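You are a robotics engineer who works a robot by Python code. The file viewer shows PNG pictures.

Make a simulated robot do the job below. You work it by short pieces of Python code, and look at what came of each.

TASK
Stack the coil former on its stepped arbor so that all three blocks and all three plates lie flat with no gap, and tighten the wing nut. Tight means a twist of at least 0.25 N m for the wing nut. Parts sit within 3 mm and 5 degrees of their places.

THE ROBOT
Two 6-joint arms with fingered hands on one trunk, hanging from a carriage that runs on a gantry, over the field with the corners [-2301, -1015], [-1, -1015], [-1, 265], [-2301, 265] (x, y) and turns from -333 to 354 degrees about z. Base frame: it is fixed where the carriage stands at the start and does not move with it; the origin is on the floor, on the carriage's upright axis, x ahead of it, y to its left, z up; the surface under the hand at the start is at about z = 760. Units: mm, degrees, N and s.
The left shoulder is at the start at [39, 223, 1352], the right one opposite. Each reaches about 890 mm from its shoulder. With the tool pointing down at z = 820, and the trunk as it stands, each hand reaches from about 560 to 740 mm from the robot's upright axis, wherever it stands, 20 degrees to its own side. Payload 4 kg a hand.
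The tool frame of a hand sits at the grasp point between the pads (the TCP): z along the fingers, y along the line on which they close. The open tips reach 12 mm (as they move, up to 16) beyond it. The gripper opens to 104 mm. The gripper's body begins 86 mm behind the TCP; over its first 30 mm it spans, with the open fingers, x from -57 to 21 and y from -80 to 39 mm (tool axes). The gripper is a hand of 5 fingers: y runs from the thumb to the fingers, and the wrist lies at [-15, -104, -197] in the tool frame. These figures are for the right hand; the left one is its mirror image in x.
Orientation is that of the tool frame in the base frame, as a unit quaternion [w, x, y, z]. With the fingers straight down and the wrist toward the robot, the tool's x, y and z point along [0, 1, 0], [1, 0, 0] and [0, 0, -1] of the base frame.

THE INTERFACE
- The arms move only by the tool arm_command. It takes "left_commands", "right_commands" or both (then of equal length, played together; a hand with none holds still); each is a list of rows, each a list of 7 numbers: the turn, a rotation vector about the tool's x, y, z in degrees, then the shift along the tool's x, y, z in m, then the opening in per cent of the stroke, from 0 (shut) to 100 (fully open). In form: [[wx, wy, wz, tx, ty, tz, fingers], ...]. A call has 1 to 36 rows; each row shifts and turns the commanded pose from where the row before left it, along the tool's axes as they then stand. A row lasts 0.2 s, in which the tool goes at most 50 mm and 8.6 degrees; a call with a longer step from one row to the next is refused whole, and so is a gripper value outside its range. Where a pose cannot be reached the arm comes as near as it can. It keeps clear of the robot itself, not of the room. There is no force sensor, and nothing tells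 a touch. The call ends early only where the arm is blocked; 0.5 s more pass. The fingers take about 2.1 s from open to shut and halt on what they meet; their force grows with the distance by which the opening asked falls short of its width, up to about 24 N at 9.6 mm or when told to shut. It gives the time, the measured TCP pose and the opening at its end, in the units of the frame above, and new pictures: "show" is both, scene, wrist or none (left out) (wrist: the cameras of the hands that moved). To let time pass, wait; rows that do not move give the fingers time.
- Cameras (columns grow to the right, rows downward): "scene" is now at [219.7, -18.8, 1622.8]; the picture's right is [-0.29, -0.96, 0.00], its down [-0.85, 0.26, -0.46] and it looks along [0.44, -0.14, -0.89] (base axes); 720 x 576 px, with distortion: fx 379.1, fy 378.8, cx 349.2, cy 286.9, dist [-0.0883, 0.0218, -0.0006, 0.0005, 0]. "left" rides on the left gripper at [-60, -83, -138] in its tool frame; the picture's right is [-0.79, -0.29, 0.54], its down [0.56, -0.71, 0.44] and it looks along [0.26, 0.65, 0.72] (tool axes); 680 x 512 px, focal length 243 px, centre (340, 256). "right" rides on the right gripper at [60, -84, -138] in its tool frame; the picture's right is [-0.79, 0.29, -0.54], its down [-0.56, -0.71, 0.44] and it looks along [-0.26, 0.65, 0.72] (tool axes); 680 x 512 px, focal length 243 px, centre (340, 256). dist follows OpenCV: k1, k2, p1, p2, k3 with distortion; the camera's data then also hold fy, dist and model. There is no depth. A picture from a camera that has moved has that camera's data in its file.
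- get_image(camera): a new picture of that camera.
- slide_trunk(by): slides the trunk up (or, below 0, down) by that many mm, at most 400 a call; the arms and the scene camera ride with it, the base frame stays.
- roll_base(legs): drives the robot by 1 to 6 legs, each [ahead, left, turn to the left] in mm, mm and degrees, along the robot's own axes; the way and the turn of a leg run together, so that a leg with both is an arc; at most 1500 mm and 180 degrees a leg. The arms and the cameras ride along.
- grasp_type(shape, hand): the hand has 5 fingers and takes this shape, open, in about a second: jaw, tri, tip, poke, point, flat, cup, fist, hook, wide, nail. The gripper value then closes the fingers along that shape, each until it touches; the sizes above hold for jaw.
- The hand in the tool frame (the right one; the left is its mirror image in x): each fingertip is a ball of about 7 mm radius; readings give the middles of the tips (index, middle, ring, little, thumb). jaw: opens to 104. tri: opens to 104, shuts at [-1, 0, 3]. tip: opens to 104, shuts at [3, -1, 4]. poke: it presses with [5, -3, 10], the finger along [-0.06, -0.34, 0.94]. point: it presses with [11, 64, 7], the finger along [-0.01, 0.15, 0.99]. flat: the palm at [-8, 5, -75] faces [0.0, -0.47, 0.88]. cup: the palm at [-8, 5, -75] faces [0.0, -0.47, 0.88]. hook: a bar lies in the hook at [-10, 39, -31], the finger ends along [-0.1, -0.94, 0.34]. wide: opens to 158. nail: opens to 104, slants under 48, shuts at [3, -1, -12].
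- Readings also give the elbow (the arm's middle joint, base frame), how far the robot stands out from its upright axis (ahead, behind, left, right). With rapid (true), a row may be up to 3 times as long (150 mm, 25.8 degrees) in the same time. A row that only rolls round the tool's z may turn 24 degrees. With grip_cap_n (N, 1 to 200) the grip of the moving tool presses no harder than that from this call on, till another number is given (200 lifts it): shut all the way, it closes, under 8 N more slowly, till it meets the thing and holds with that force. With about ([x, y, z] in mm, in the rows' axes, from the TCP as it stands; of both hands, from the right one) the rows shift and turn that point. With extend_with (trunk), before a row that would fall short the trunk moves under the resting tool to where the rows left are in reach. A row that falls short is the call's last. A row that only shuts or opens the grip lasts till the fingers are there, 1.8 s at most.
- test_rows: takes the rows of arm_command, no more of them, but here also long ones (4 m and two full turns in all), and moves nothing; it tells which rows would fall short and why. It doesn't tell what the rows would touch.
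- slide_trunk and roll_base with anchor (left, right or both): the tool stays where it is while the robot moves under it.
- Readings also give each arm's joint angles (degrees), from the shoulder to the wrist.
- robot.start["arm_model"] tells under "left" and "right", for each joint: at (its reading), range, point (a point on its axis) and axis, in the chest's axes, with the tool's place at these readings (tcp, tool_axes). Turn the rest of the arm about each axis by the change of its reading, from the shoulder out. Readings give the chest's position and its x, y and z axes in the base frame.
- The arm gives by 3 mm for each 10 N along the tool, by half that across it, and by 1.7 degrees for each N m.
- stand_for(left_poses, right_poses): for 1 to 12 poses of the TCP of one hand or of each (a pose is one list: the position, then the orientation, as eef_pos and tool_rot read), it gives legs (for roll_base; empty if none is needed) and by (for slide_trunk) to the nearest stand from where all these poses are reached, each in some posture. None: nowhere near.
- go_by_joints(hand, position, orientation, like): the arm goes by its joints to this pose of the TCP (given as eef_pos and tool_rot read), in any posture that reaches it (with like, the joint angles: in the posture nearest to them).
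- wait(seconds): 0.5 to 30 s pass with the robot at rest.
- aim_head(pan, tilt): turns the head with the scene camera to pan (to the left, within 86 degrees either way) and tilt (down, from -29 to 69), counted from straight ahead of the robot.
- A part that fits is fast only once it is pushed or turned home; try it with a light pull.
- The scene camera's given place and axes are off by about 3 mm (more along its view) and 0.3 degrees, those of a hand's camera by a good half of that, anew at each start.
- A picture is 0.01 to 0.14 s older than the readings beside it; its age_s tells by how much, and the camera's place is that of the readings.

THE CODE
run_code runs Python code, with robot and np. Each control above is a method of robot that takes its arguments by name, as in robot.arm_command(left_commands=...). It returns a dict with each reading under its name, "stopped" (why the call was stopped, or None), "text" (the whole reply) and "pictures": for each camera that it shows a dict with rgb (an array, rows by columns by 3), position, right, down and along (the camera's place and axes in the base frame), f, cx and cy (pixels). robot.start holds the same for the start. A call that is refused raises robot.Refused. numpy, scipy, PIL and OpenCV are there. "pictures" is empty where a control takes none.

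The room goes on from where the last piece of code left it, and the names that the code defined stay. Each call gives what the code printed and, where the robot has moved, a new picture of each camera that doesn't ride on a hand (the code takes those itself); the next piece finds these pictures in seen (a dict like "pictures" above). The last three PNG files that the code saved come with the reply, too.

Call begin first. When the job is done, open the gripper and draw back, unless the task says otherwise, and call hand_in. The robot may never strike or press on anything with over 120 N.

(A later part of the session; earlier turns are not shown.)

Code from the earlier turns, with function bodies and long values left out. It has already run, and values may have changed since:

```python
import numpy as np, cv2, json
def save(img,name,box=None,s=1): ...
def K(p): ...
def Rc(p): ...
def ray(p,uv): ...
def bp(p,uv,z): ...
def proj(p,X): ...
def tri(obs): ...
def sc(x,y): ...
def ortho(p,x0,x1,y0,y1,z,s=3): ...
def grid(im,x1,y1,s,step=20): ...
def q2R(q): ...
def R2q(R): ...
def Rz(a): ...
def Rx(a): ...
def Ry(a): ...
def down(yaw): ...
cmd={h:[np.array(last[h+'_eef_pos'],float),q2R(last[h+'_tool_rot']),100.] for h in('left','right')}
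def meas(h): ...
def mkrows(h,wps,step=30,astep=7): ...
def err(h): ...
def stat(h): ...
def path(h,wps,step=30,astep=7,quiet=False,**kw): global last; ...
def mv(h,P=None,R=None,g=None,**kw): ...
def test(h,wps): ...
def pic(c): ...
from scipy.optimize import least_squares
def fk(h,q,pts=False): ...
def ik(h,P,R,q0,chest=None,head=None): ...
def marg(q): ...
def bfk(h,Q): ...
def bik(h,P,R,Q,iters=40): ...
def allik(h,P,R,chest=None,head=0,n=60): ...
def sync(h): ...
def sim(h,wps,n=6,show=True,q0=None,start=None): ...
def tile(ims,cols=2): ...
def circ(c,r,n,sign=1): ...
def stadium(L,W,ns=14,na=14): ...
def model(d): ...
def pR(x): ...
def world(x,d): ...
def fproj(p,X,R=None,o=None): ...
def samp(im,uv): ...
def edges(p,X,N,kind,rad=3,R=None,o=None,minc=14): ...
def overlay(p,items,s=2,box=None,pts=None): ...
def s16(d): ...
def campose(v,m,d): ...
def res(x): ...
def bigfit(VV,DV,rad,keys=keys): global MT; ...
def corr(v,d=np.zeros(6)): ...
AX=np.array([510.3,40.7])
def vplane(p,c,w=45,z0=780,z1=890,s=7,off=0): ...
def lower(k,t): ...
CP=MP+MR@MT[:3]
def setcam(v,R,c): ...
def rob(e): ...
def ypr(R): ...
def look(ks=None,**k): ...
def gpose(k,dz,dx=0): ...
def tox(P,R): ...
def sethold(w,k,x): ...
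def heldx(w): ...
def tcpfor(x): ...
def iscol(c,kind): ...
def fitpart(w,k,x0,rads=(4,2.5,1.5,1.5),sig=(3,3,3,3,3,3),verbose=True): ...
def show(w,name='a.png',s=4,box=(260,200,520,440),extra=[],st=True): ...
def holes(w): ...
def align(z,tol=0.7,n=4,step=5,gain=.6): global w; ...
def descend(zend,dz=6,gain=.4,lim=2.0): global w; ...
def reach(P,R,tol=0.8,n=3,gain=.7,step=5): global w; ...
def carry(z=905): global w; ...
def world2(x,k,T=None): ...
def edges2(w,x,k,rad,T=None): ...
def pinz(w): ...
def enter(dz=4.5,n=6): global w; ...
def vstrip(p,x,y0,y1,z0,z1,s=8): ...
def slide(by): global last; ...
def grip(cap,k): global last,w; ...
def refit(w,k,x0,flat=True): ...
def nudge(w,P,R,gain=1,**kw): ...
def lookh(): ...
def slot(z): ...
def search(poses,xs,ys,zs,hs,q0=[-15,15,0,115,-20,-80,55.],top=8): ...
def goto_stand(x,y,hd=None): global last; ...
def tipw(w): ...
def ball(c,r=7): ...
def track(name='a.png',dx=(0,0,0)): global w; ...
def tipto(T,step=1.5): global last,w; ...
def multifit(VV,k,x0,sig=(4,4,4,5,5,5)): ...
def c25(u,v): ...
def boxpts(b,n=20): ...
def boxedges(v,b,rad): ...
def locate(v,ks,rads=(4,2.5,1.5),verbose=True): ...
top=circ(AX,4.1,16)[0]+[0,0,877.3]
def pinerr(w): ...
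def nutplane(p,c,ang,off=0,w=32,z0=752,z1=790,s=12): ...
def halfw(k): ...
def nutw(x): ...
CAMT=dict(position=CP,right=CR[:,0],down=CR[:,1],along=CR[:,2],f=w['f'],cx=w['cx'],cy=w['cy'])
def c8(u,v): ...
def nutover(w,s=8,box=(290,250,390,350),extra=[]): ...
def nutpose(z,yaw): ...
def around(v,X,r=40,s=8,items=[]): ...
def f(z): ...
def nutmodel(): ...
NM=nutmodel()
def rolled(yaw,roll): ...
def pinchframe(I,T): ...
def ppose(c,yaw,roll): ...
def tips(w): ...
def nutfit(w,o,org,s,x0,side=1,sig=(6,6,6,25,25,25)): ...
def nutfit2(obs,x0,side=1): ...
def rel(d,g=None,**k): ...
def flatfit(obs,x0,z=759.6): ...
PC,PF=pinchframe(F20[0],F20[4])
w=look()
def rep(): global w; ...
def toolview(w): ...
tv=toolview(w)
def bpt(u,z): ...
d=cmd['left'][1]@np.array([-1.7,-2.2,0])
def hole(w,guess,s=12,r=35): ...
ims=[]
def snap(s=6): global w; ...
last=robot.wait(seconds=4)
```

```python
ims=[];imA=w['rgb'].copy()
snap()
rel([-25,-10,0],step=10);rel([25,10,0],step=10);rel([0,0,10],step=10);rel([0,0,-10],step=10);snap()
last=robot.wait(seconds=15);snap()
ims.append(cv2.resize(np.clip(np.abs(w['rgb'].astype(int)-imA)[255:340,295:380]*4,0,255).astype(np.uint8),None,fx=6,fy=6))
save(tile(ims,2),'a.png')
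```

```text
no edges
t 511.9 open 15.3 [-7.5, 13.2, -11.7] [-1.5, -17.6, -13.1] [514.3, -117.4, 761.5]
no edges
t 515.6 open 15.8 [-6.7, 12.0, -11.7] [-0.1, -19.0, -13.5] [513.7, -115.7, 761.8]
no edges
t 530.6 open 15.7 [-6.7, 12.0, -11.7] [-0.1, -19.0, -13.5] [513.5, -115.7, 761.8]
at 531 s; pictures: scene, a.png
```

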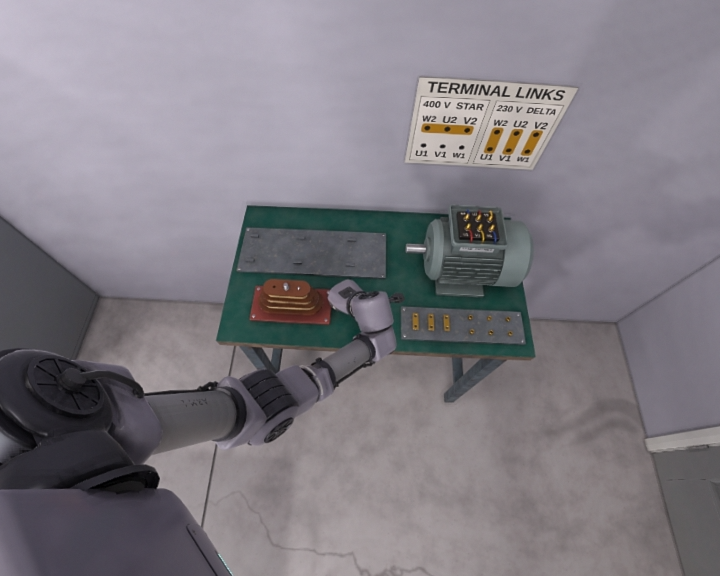

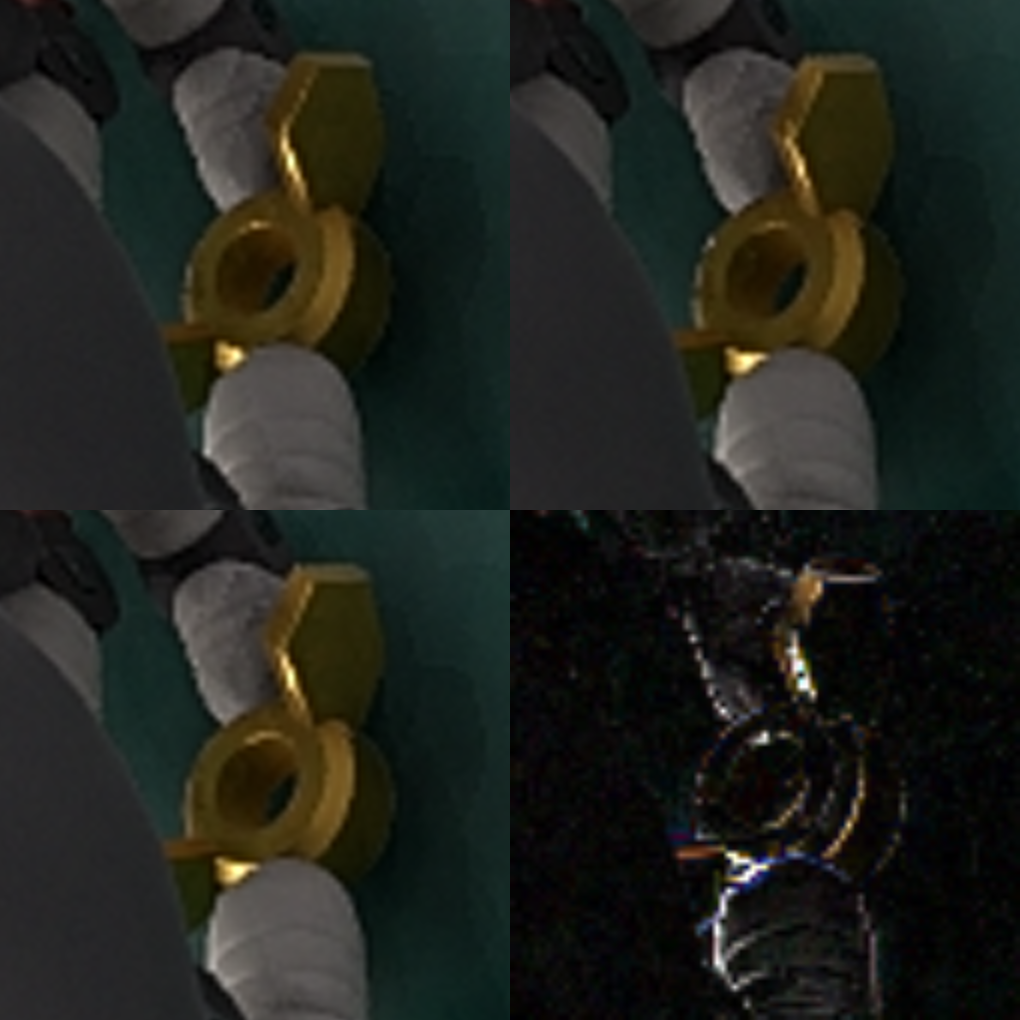

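```python
ims=[]
tv=toolview(w)
HC=bpt((337.1,299.9),-16.3);HB=HC+[0,0,11.5];print(HB)
RH=cmd['left'][1].copy()      # tool attitude in which the nut was level
def npose(c,dyaw=0):
    R=Rz(dyaw)@RH;return np.array(c,float)-R@HB,R
rel([0,0,130],step=10);snap()
P,R=npose([AX[0],AX[1],897])
path('left',[([P[0],-60,P[2]],R,0),(P,R,0)],step=10);snap()
w=look()
print('nut bottom',w['P']+w['R']@HB)
save(tile(ims,2),'a.png');save(overlay(w,[top],2),'b.png')
```

```text
[-4.44 -4.14 -4.8 ]
no edges
t 533.7 open 15.8 [-6.7, 12.0, -11.7] [-0.1, -19.0, -13.5] [514.2, -116.2, 892.0]
left t 537.5 pos [509.9  47.3 892.8] err [-1.3   0.55  0.54] rot [-0.12  0.07  0.09] open 15.8 J [-7.1, 16.6, 0.0, 99.9, -21.0, -87.5, 82.8]
t 537.5 open 15.8 [-6.7, 12.0, -11.7] [-0.1, -19.0, -13.5] [509.9, 47.3, 892.8]
loc d [ 0.91 -0.16 -0.14  0.01 -0.   -0.01] n 113 med 0.39 TCP [512.35  47.38 892.53] ypr [35.11 -0.77 -0.15]
nut bottom [511.46  41.34 897.29]
at 537 s; pictures: scene, a.png, b.png
```

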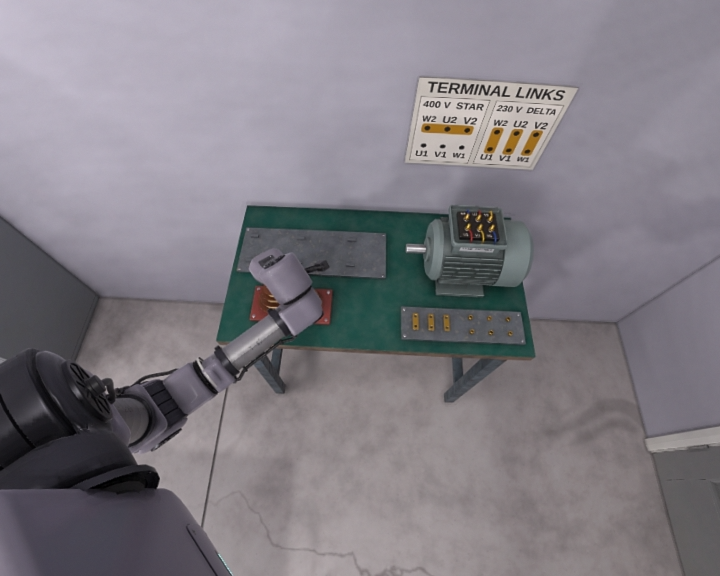

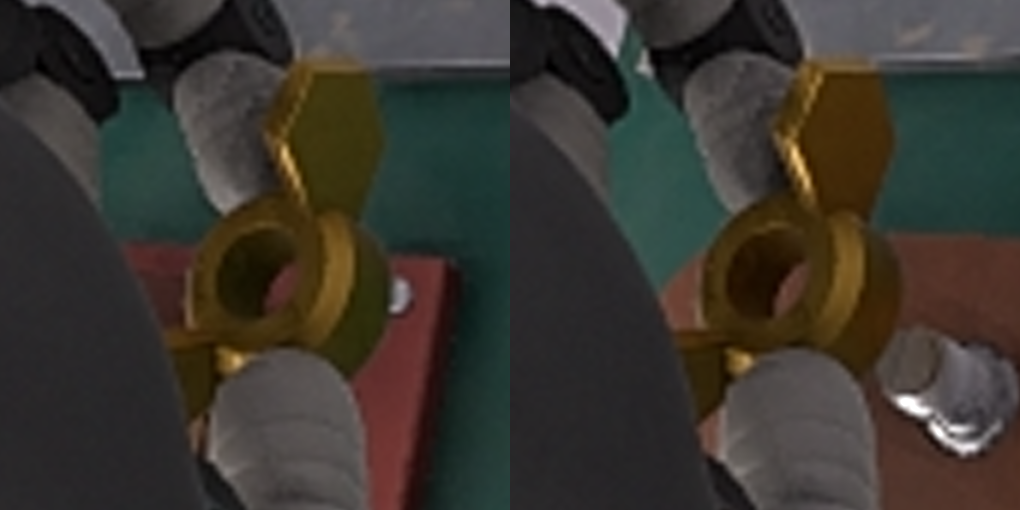

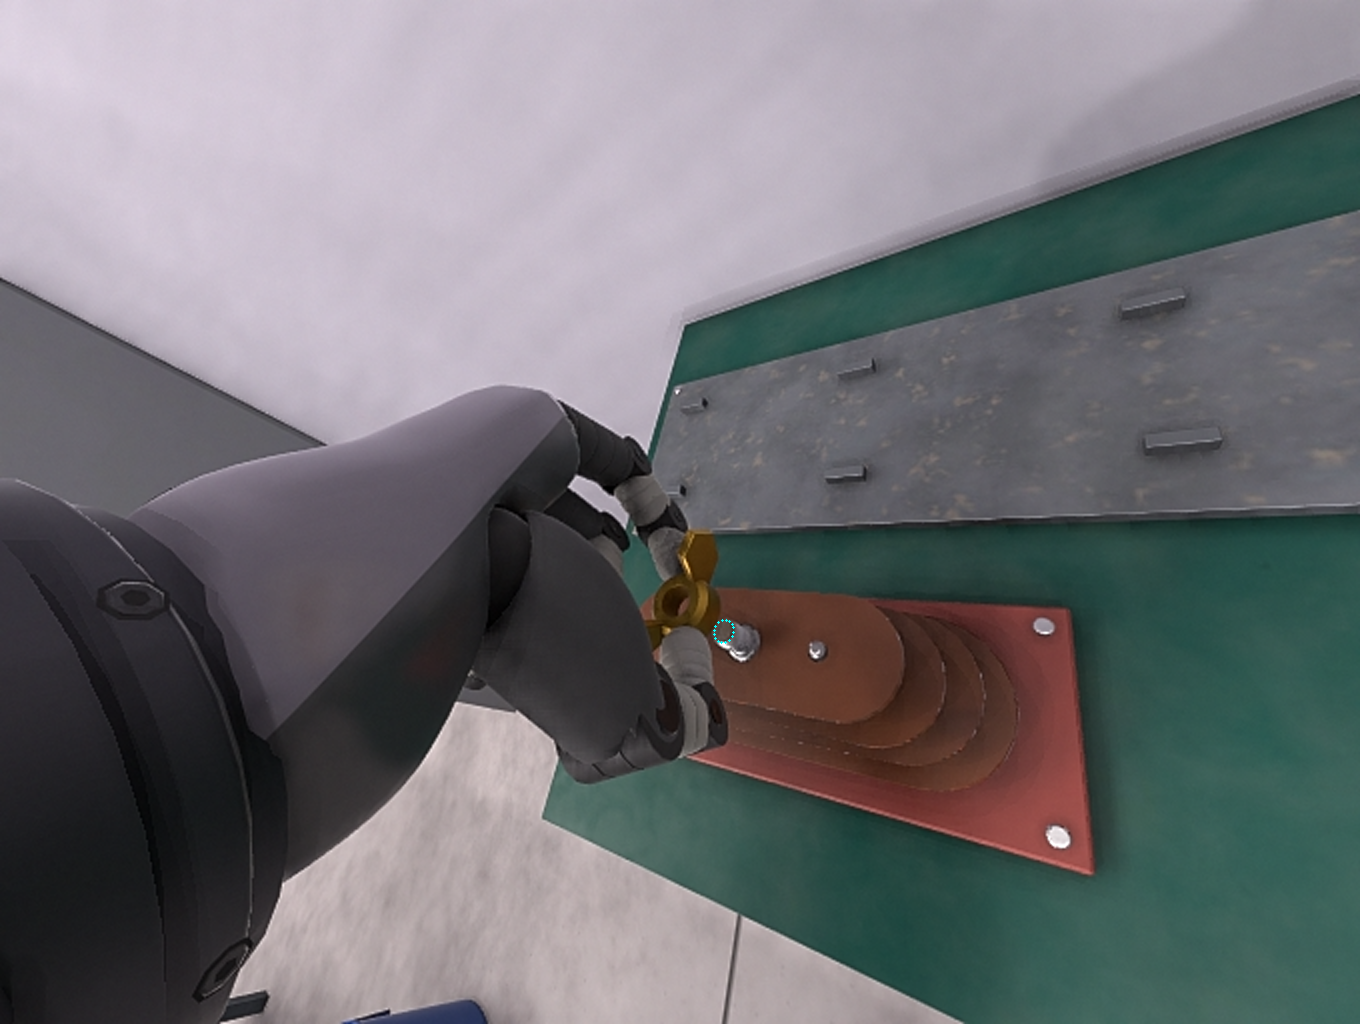

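```python
HR=RH.T@Rz(-27)
def heldpts(w): return (NM@HR.T+HB)@w['R'].T+w['P']
P,R=npose([AX[0],AX[1],890])
reach(P,R,tol=0.5,n=3)
print('nut bottom',w['P']+w['R']@HB)
save(overlay(w,[heldpts(w),top],11,(305,255,390,340)),'a.png')
```

```text
loc d [ 1.11 -0.59  0.03 -0.01 -0.04 -0.04] n 109 med 0.39 TCP [510.94  47.3  885.15] ypr [35.08 -0.91 -0.11]
loc d [ 1.26 -0.57  0.1   0.   -0.02 -0.05] n 116 med 0.39 TCP [511.1   47.3  885.31] ypr [35.05 -0.9  -0.11]
loc d [ 1.48  0.16  0.28  0.08 -0.16 -0.01] n 100 med 0.38 TCP [512.34  45.98 885.51] ypr [35.01 -0.93 -0.04]
nut bottom [511.43  39.93 890.24]
at 539 s; pictures: scene, a.png
```

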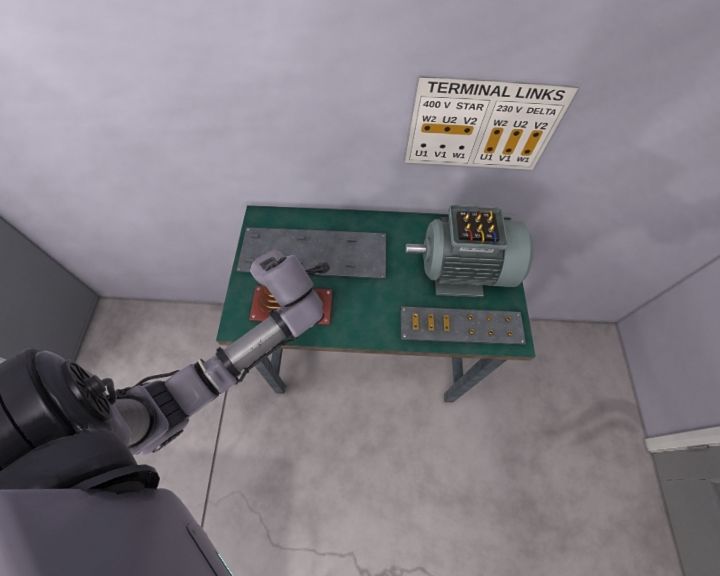

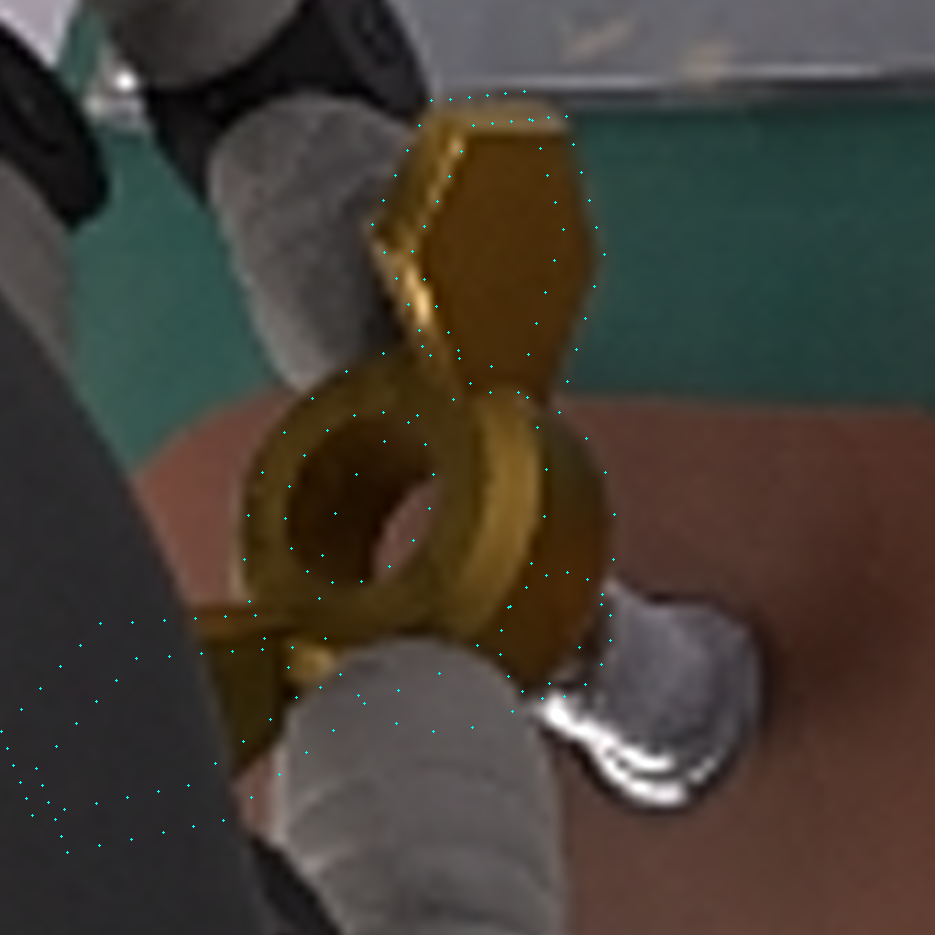

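```python
def nb(w): return w['P']+w['R']@HB
def avg(n=2):
    ws=[look(verbose=False) for i in range(n)];v=dict(ws[-1]);return v
def centre(z,dy=0,n=4,gain=.6,tol=.45):
    global w
    for i in range(n):
        e=np.array([AX[0],AX[1],z])-nb(w)
        if np.linalg.norm(e[:2])<tol and abs(e[2])<.7: break
        k=gain if np.linalg.norm(e)<3 else 1
        rel(e*[gain,gain,k],step=3);w=look(verbose=False);print(nb(w),'lag',cmd['left'][0]-w['P'])
centre(880.5,n=6)
save(overlay(w,[heldpts(w),top],11,(305,255,390,340)),'a.png')
```

```text
[510.77  40.09 879.97] lag [-1.69 -0.13  0.07]
[509.63  40.83 880.32] lag [-0.83 -0.52  0.03]
[509.64  40.83 880.36] lag [-0.44 -0.6   0.09]
[511.23  41.03 881.64] lag [-1.62 -0.87 -1.1 ]
[509.78  40.65 880.45] lag [-0.73 -0.7  -0.6 ]
[511.01  40.91 879.73] lag [-1.65 -0.91  0.16]
at 543 s; pictures: scene, a.png
```

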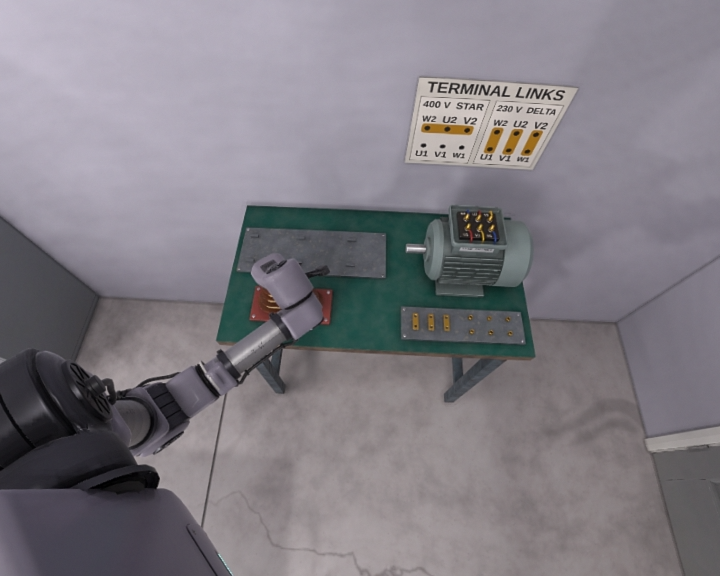

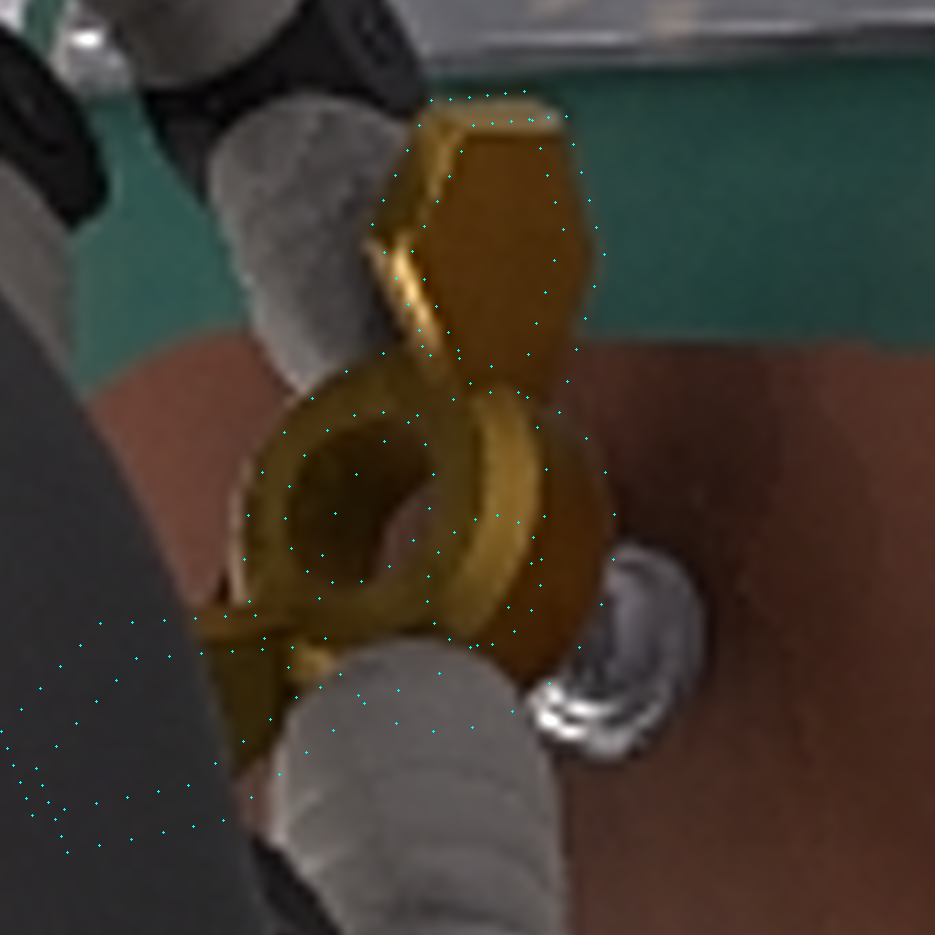

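```python
ims=[]
def st(s=5):
    global w
    w=look(verbose=False);print('nut',nb(w),'lag',cmd['left'][0]-w['P'],'rd',cmd['left'][0]-last['left_eef_pos'],'open',last['left_opening'],ypr(w['R']))
    ims.append(overlay(w,[heldpts(w)],s,(310,255,380,335)))
rel([0,0,-2],step=1);st()
for i in range(3):
    rel([0,0,-1],step=1);st()
save(tile(ims,2),'a.png')
```

```text
nut [510.88  40.72 879.42] lag [-1.52 -0.73 -1.54] rd [ 0.75 -0.56 -0.56] open 15.8 [35.04 -0.81  0.05]
nut [510.6   40.56 878.  ] lag [-1.23 -0.57 -1.12] rd [ 0.15 -0.66 -0.96] open 16.1 [35.12 -0.87  0.  ]
nut [510.63  40.52 877.63] lag [-1.27 -0.54 -1.74] rd [ 0.25 -0.46 -1.46] open 16.2 [35.12 -0.83 -0.02]
nut [509.82  40.57 875.23] lag [-0.46 -0.58 -0.33] rd [ 2.35 -0.56  1.24] open 15.5 [35.05 -0.74 -0.09]
at 545 s; pictures: scene, a.png
```

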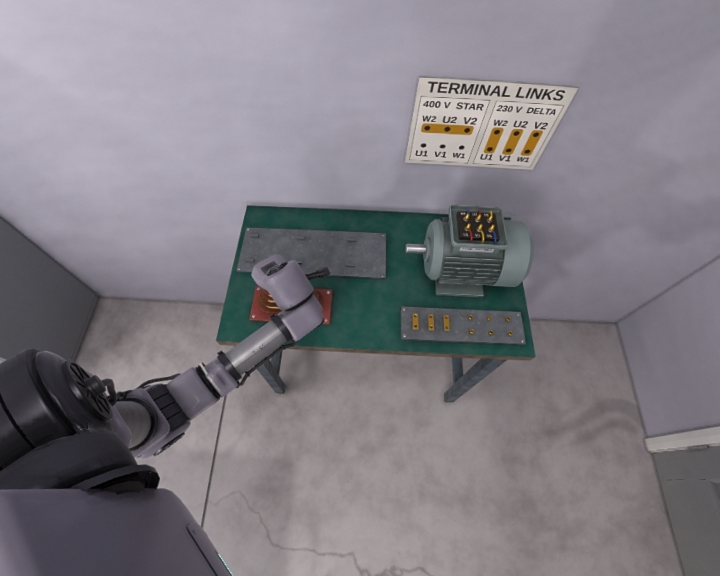

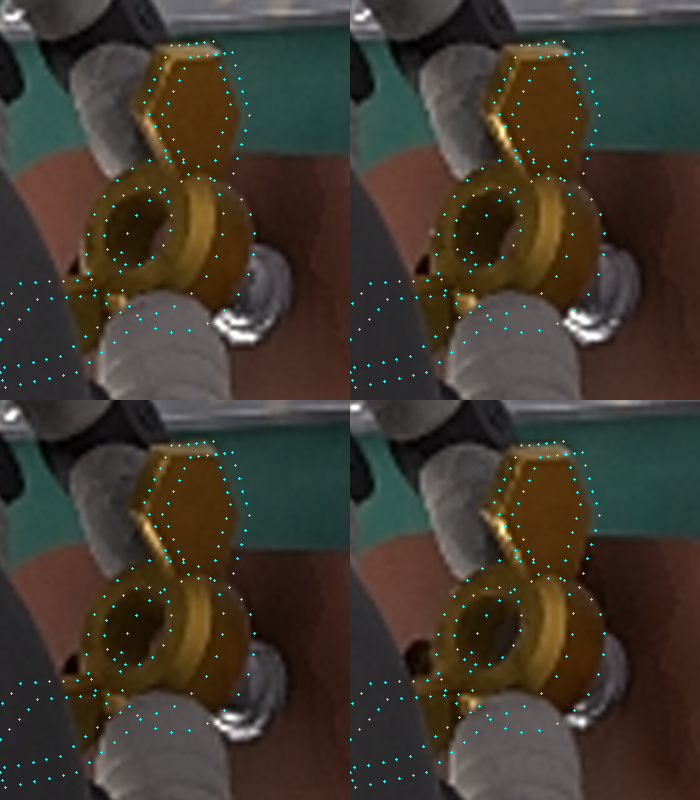

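```python
ims=[]
for i in range(2):
    rel([0,0,-0.8],step=1);st()
save(tile(ims,2),'a.png')
```

```text
nut [509.7   40.59 875.18] lag [-0.34 -0.59 -1.08] rd [ 2.45 -0.56  0.34] open 15.5 [35.08 -0.75 -0.12]
nut [509.69  40.44 873.71] lag [-0.33 -0.46 -0.43] rd [ 0.75 -0.36  0.14] open 15.4 [35.11 -0.96 -0.1 ]
at 546 s; pictures: scene, a.png
```

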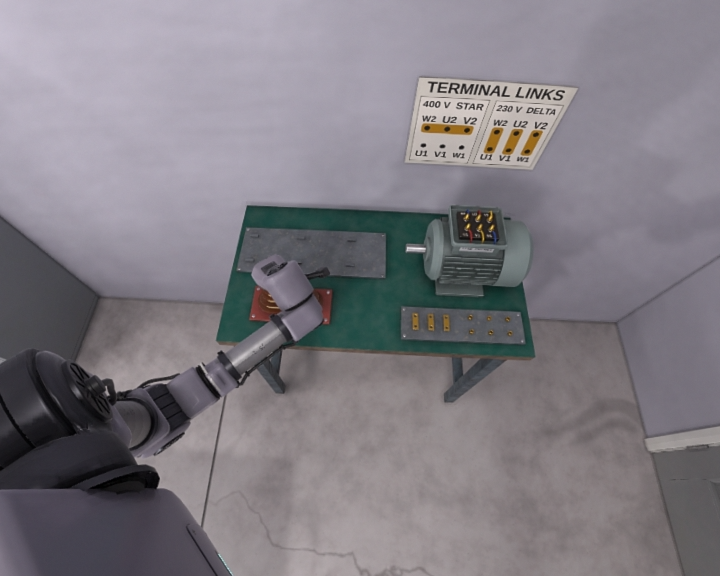

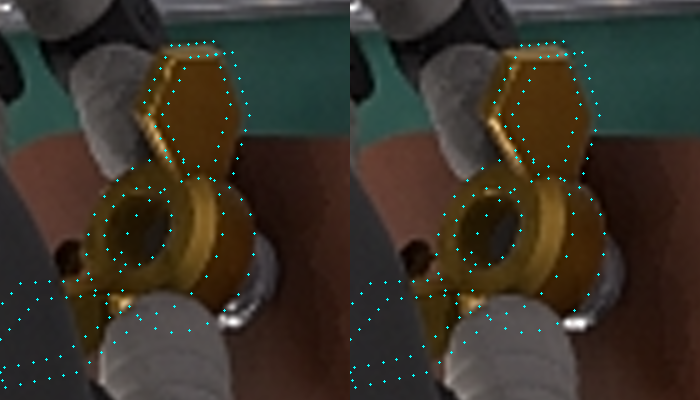

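```python
ims=[]
for i in range(6):
    rel([0,0,-0.8],step=1);st()
    if (cmd['left'][0]-w['P'])[2]<-1.7: break
save(tile(ims,3),'a.png')
```

```text
nut [509.83  40.31 874.01] lag [-0.48 -0.32 -1.53] rd [ 0.75 -0.36 -0.76] open 15.4 [35.11 -0.98 -0.08]
nut [510.1   40.63 872.82] lag [-0.74 -0.64 -1.13] rd [ 1.75 -0.96 -1.26] open 15.5 [35.06 -0.81 -0.06]
nut [509.87  40.37 872.61] lag [-0.51 -0.37 -1.71] rd [ 0.25  0.24 -1.16] open 15.4 [35.15 -0.83 -0.11]
at 547 s; pictures: scene, a.png
```

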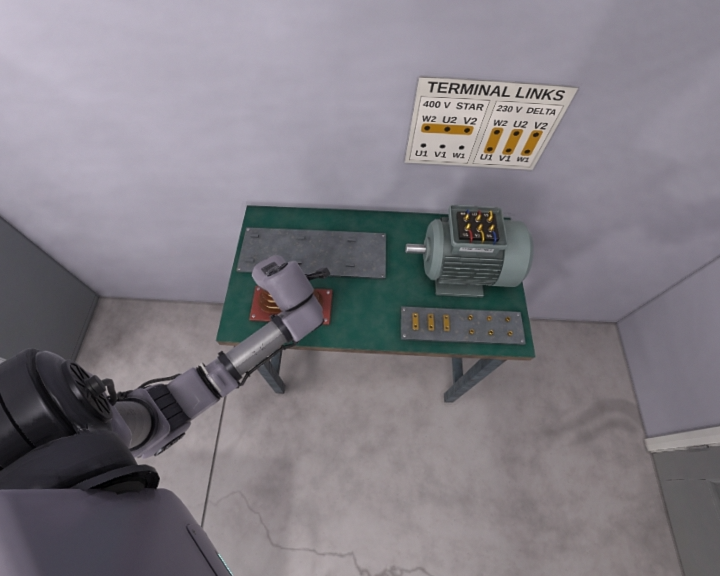

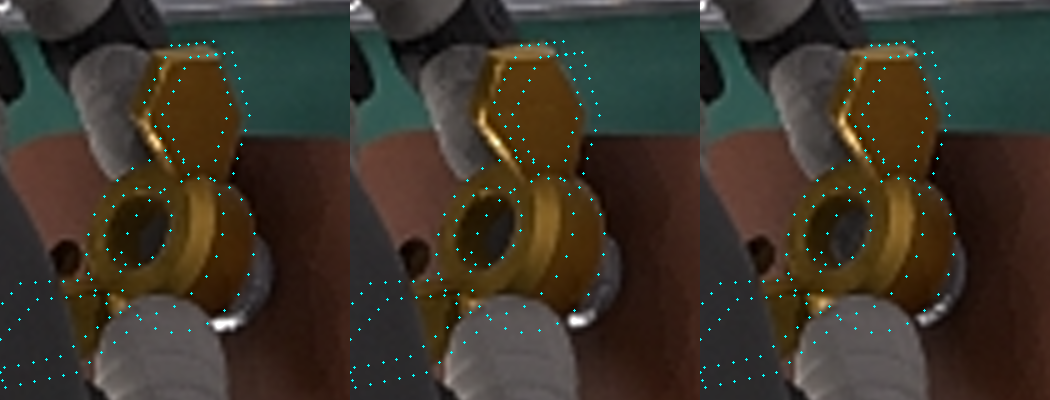

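```python
ims=[]
for i in range(2):
    rel([0,0,-0.7],step=1);st(7)
save(tile(ims,2),'a.png')
```

```text
nut [510.41  40.14 870.91] lag [-1.04 -0.16 -0.73] rd [ 0.55 -1.86 -1.46] open 15.1 [35.13 -0.8   0.01]
nut [510.03  39.89 869.64] lag [-0.68  0.09 -0.16] rd [ 1.25 -0.46  0.14] open 15.1 [35.07 -0.97 -0.03]
at 547 s; pictures: scene, a.png
```

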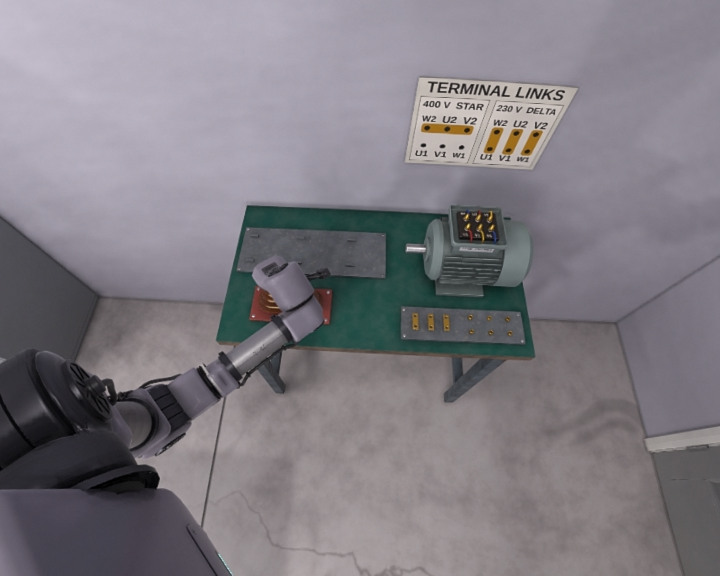

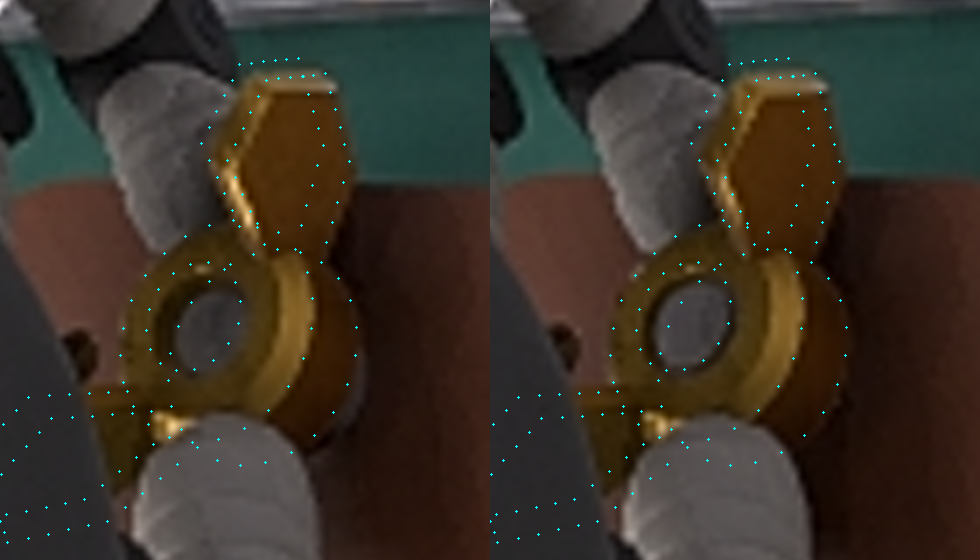

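```python
ims=[]
for i in range(6):
    rel([0,0,-0.9],step=1);st(5)
    if (cmd['left'][0]-w['P'])[2]<-2.0: break
save(tile(ims,3),'a.png')
```

```text
nut [510.23  40.   868.93] lag [-0.88 -0.01 -0.34] rd [ 0.95 -0.56 -0.26] open 15.2 [35.07 -0.95 -0.1 ]
nut [510.33  40.25 869.63] lag [-0.97 -0.25 -1.94] rd [ 0.95 -0.76 -0.46] open 15.2 [35.07 -0.77 -0.09]
nut [510.07  40.08 868.11] lag [-0.73 -0.09 -1.33] rd [ 1.15 -0.76 -0.36] open 15.9 [35.1  -1.05 -0.1 ]
nut [510.15  40.13 867.86] lag [-0.8  -0.15 -1.99] rd [ 1.05 -0.76 -0.96] open 16.0 [35.09 -1.03 -0.11]
nut [510.12  40.07 867.85] lag [-0.78 -0.08 -2.87] rd [ 1.05 -0.76 -1.76] open 16.0 [35.1  -1.03 -0.15]
at 550 s; pictures: scene, a.png
```

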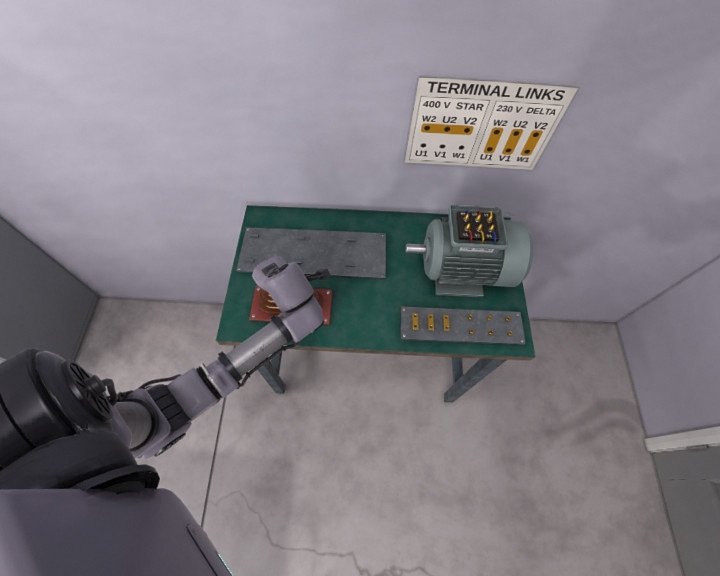

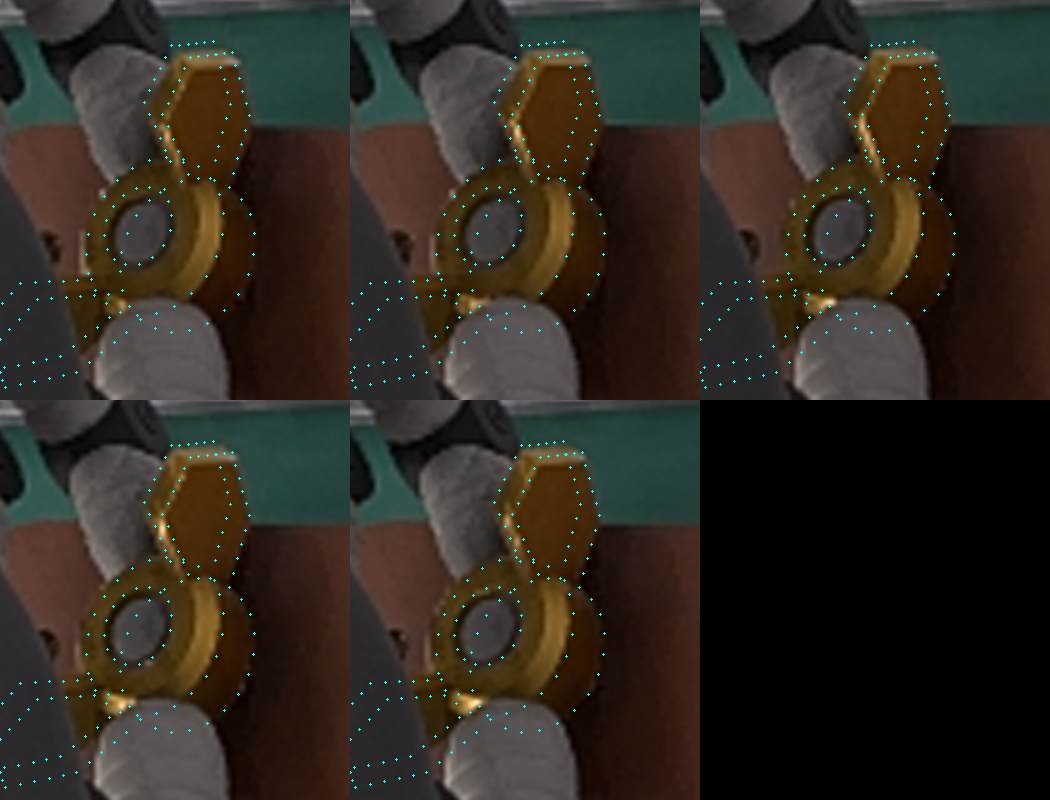

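```python
ims=[]
def turn(a,dz=0,astep=6):
    P,R,g=cmd['left'];c=P+R@HB;n=int(np.ceil(abs(a)/astep));wp=[]
    for i in range(1,n+1):
        Ri=Rz(a*i/n)@R;wp.append((c+[0,0,dz*i/n]-Ri@HB,Ri,g))
    return path('left',wp,quiet=True,astep=8)
rel([0,0,0.6])
for i in range(3):
    turn(-25,-.1);st(5)
    e=np.array([AX[0],AX[1]])-nb(w)[:2]
    if np.linalg.norm(e)>.9: rel([e[0]*.6,e[1]*.6,0])
save(tile(ims,3),'a.png')
```

```text
nut [509.81  40.25 867.88] lag [-0.42 -0.31 -2.42] rd [ 1.32 -0.71 -2.06] open 15.9 [10.38 -0.8   0.25]
nut [509.57  41.48 867.09] lag [-0.22 -1.52 -1.71] rd [ 1.26 -2.52 -2.36] open 15.7 [-14.95  -0.83   0.09]
nut [509.44  41.83 866.58] lag [ 0.35 -2.36 -1.3 ] rd [ 1.05 -2.5  -1.76] open 15.7 [-39.93  -0.56   0.18]
at 555 s; pictures: scene, a.png
```

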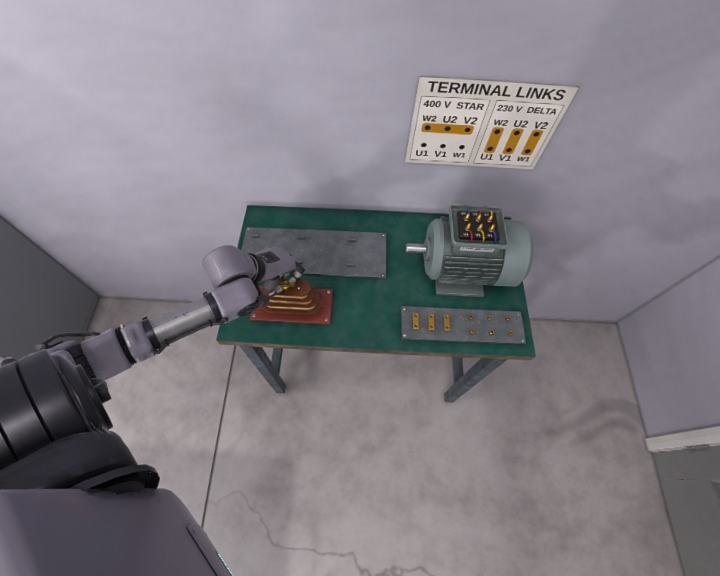

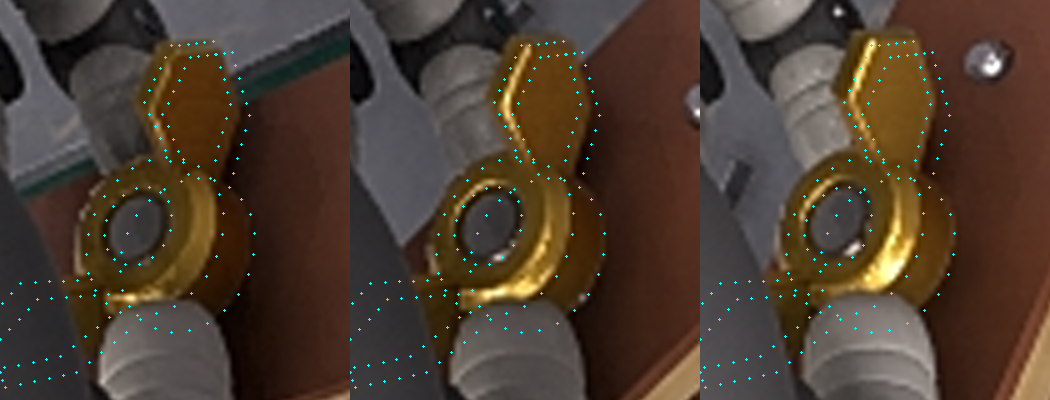

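```python
ims=[]
rel([0,0,0.6])
for i in range(3):
    turn(-28,-.1);st(5)
    e=np.array([AX[0],AX[1]])-nb(w)[:2]
    print(last['left_joint angles'])
save(tile(ims,3),'a.png')
```

```text
nut [510.16  41.66 866.27] lag [ 0.11 -2.85 -0.5 ] rd [ 0.78 -2.11 -1.06] open 15.1 [-68.    -0.7    0.22]
[-19.2, 46.6, 0.0, 99.1, 59.5, -41.5, -24.5]
nut [511.89  41.2  866.07] lag [-1.62 -2.37 -0.39] rd [-0.45 -1.81 -1.46] open 14.5 [-95.86  -0.89  -0.12]
[-8.6, 47.5, 0.0, 88.8, 81.7, -60.0, -63.9]
nut [511.69  40.66 867.56] lag [-1.4  -1.83 -1.95] rd [-0.   -0.23 -1.06] open 15.5 [-124.07   -0.75   -0.2 ]
[4.5, 42.1, 0.0, 77.3, 80.1, -84.9, -91.1]
at 559 s; pictures: scene, a.png
```

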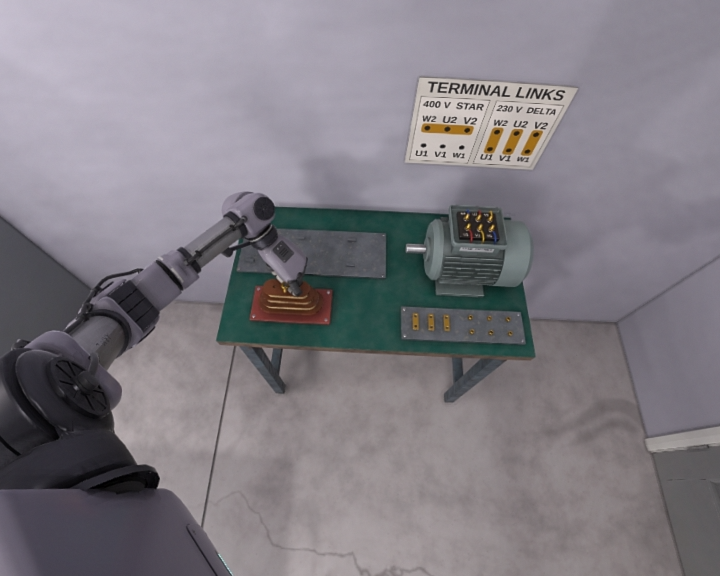

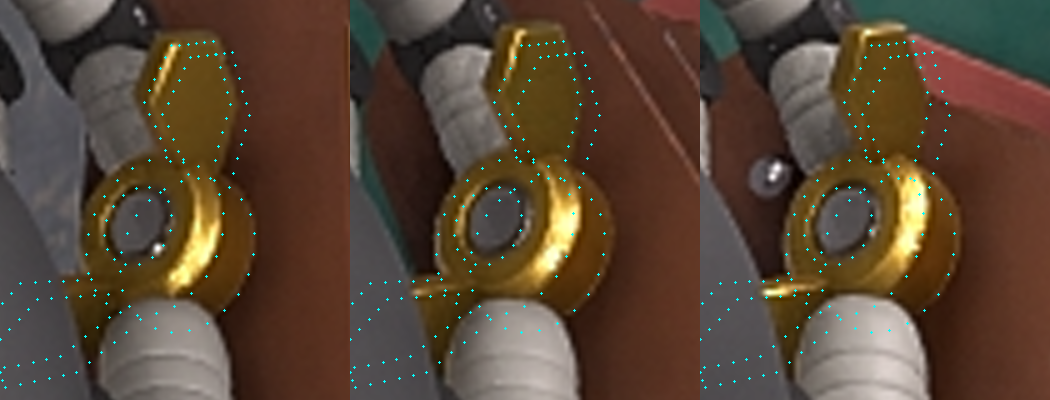

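```python
ims=[]
st(6)
rel([0,0,2.5],step=1);st(6)
rel([0,0,1.5],step=1);st(6)
save(tile(ims,3),'a.png')
```

```text
nut [511.7   40.66 867.5 ] lag [-1.42 -1.83 -1.9 ] rd [-0.   -0.23 -1.06] open 15.5 [-124.06   -0.75   -0.21]
nut [511.55  40.92 868.01] lag [-1.28 -2.09  0.09] rd [-0.7  -1.93  0.04] open 15.3 [-124.02   -0.67   -0.16]
nut [511.39  40.77 868.22] lag [-1.12 -1.95  1.39] rd [-0.4  -0.93  1.04] open 15.2 [-124.03   -0.6    -0.15]
at 561 s; pictures: scene, a.png
```

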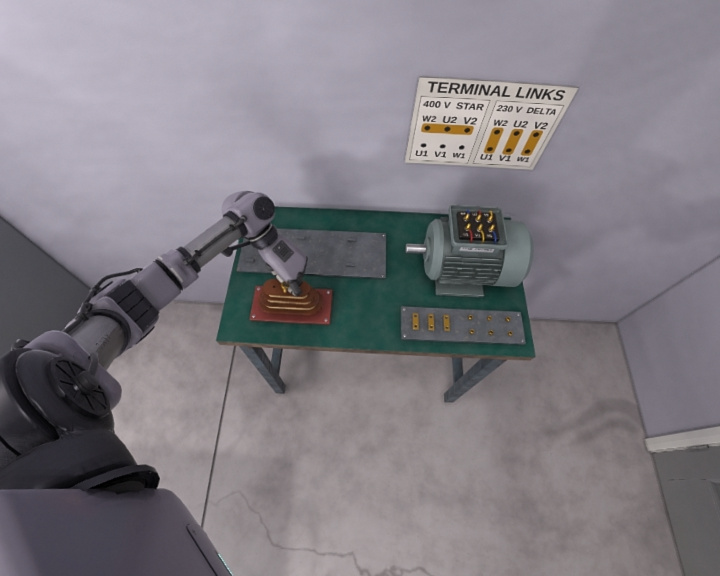

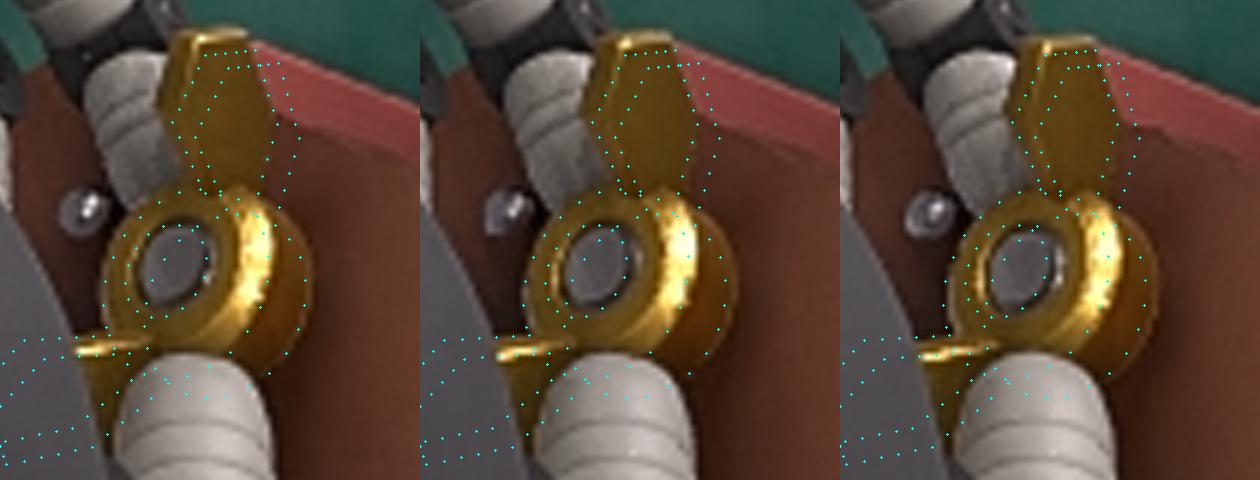

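```python
rel([0,0,-1.5],step=1)
mv('left',g=36,quiet=True,grip_cap_n=200);last=robot.wait(seconds=.8)
print(last['left_opening'])
rel([0,0,32],step=8);wa=look()
turn(64);wb=look()
turn(60);wc=look();w=wc
X=np.array([AX[0],AX[1],866.5,0.,0,0])
save(tile([around(v,X[:3]+[0,0,10],36,8,[top]) for v in (wa,wb,wc)],2),'a.png')
```

```text
36.4
loc d [ 1.01 -0.71 -0.33 -0.1  -0.1   0.06] n 137 med 0.33 TCP [511.57  34.58 895.48] ypr [-124.06   -0.61   -0.17]
loc d [ 0.58 -0.28 -0.85 -0.08  0.06  0.05] n 215 med 0.34 TCP [517.21  38.7  895.28] ypr [-59.83  -0.76   0.01]
loc d [ 0.97 -0.29  0.65 -0.01 -0.03  0.01] n 176 med 0.32 TCP [515.7   44.13 896.48] ypr [ 0.14 -0.79 -0.22]
origin [327 279]
origin [328 279]
origin [327 281]
at 570 s; pictures: scene, a.png
```

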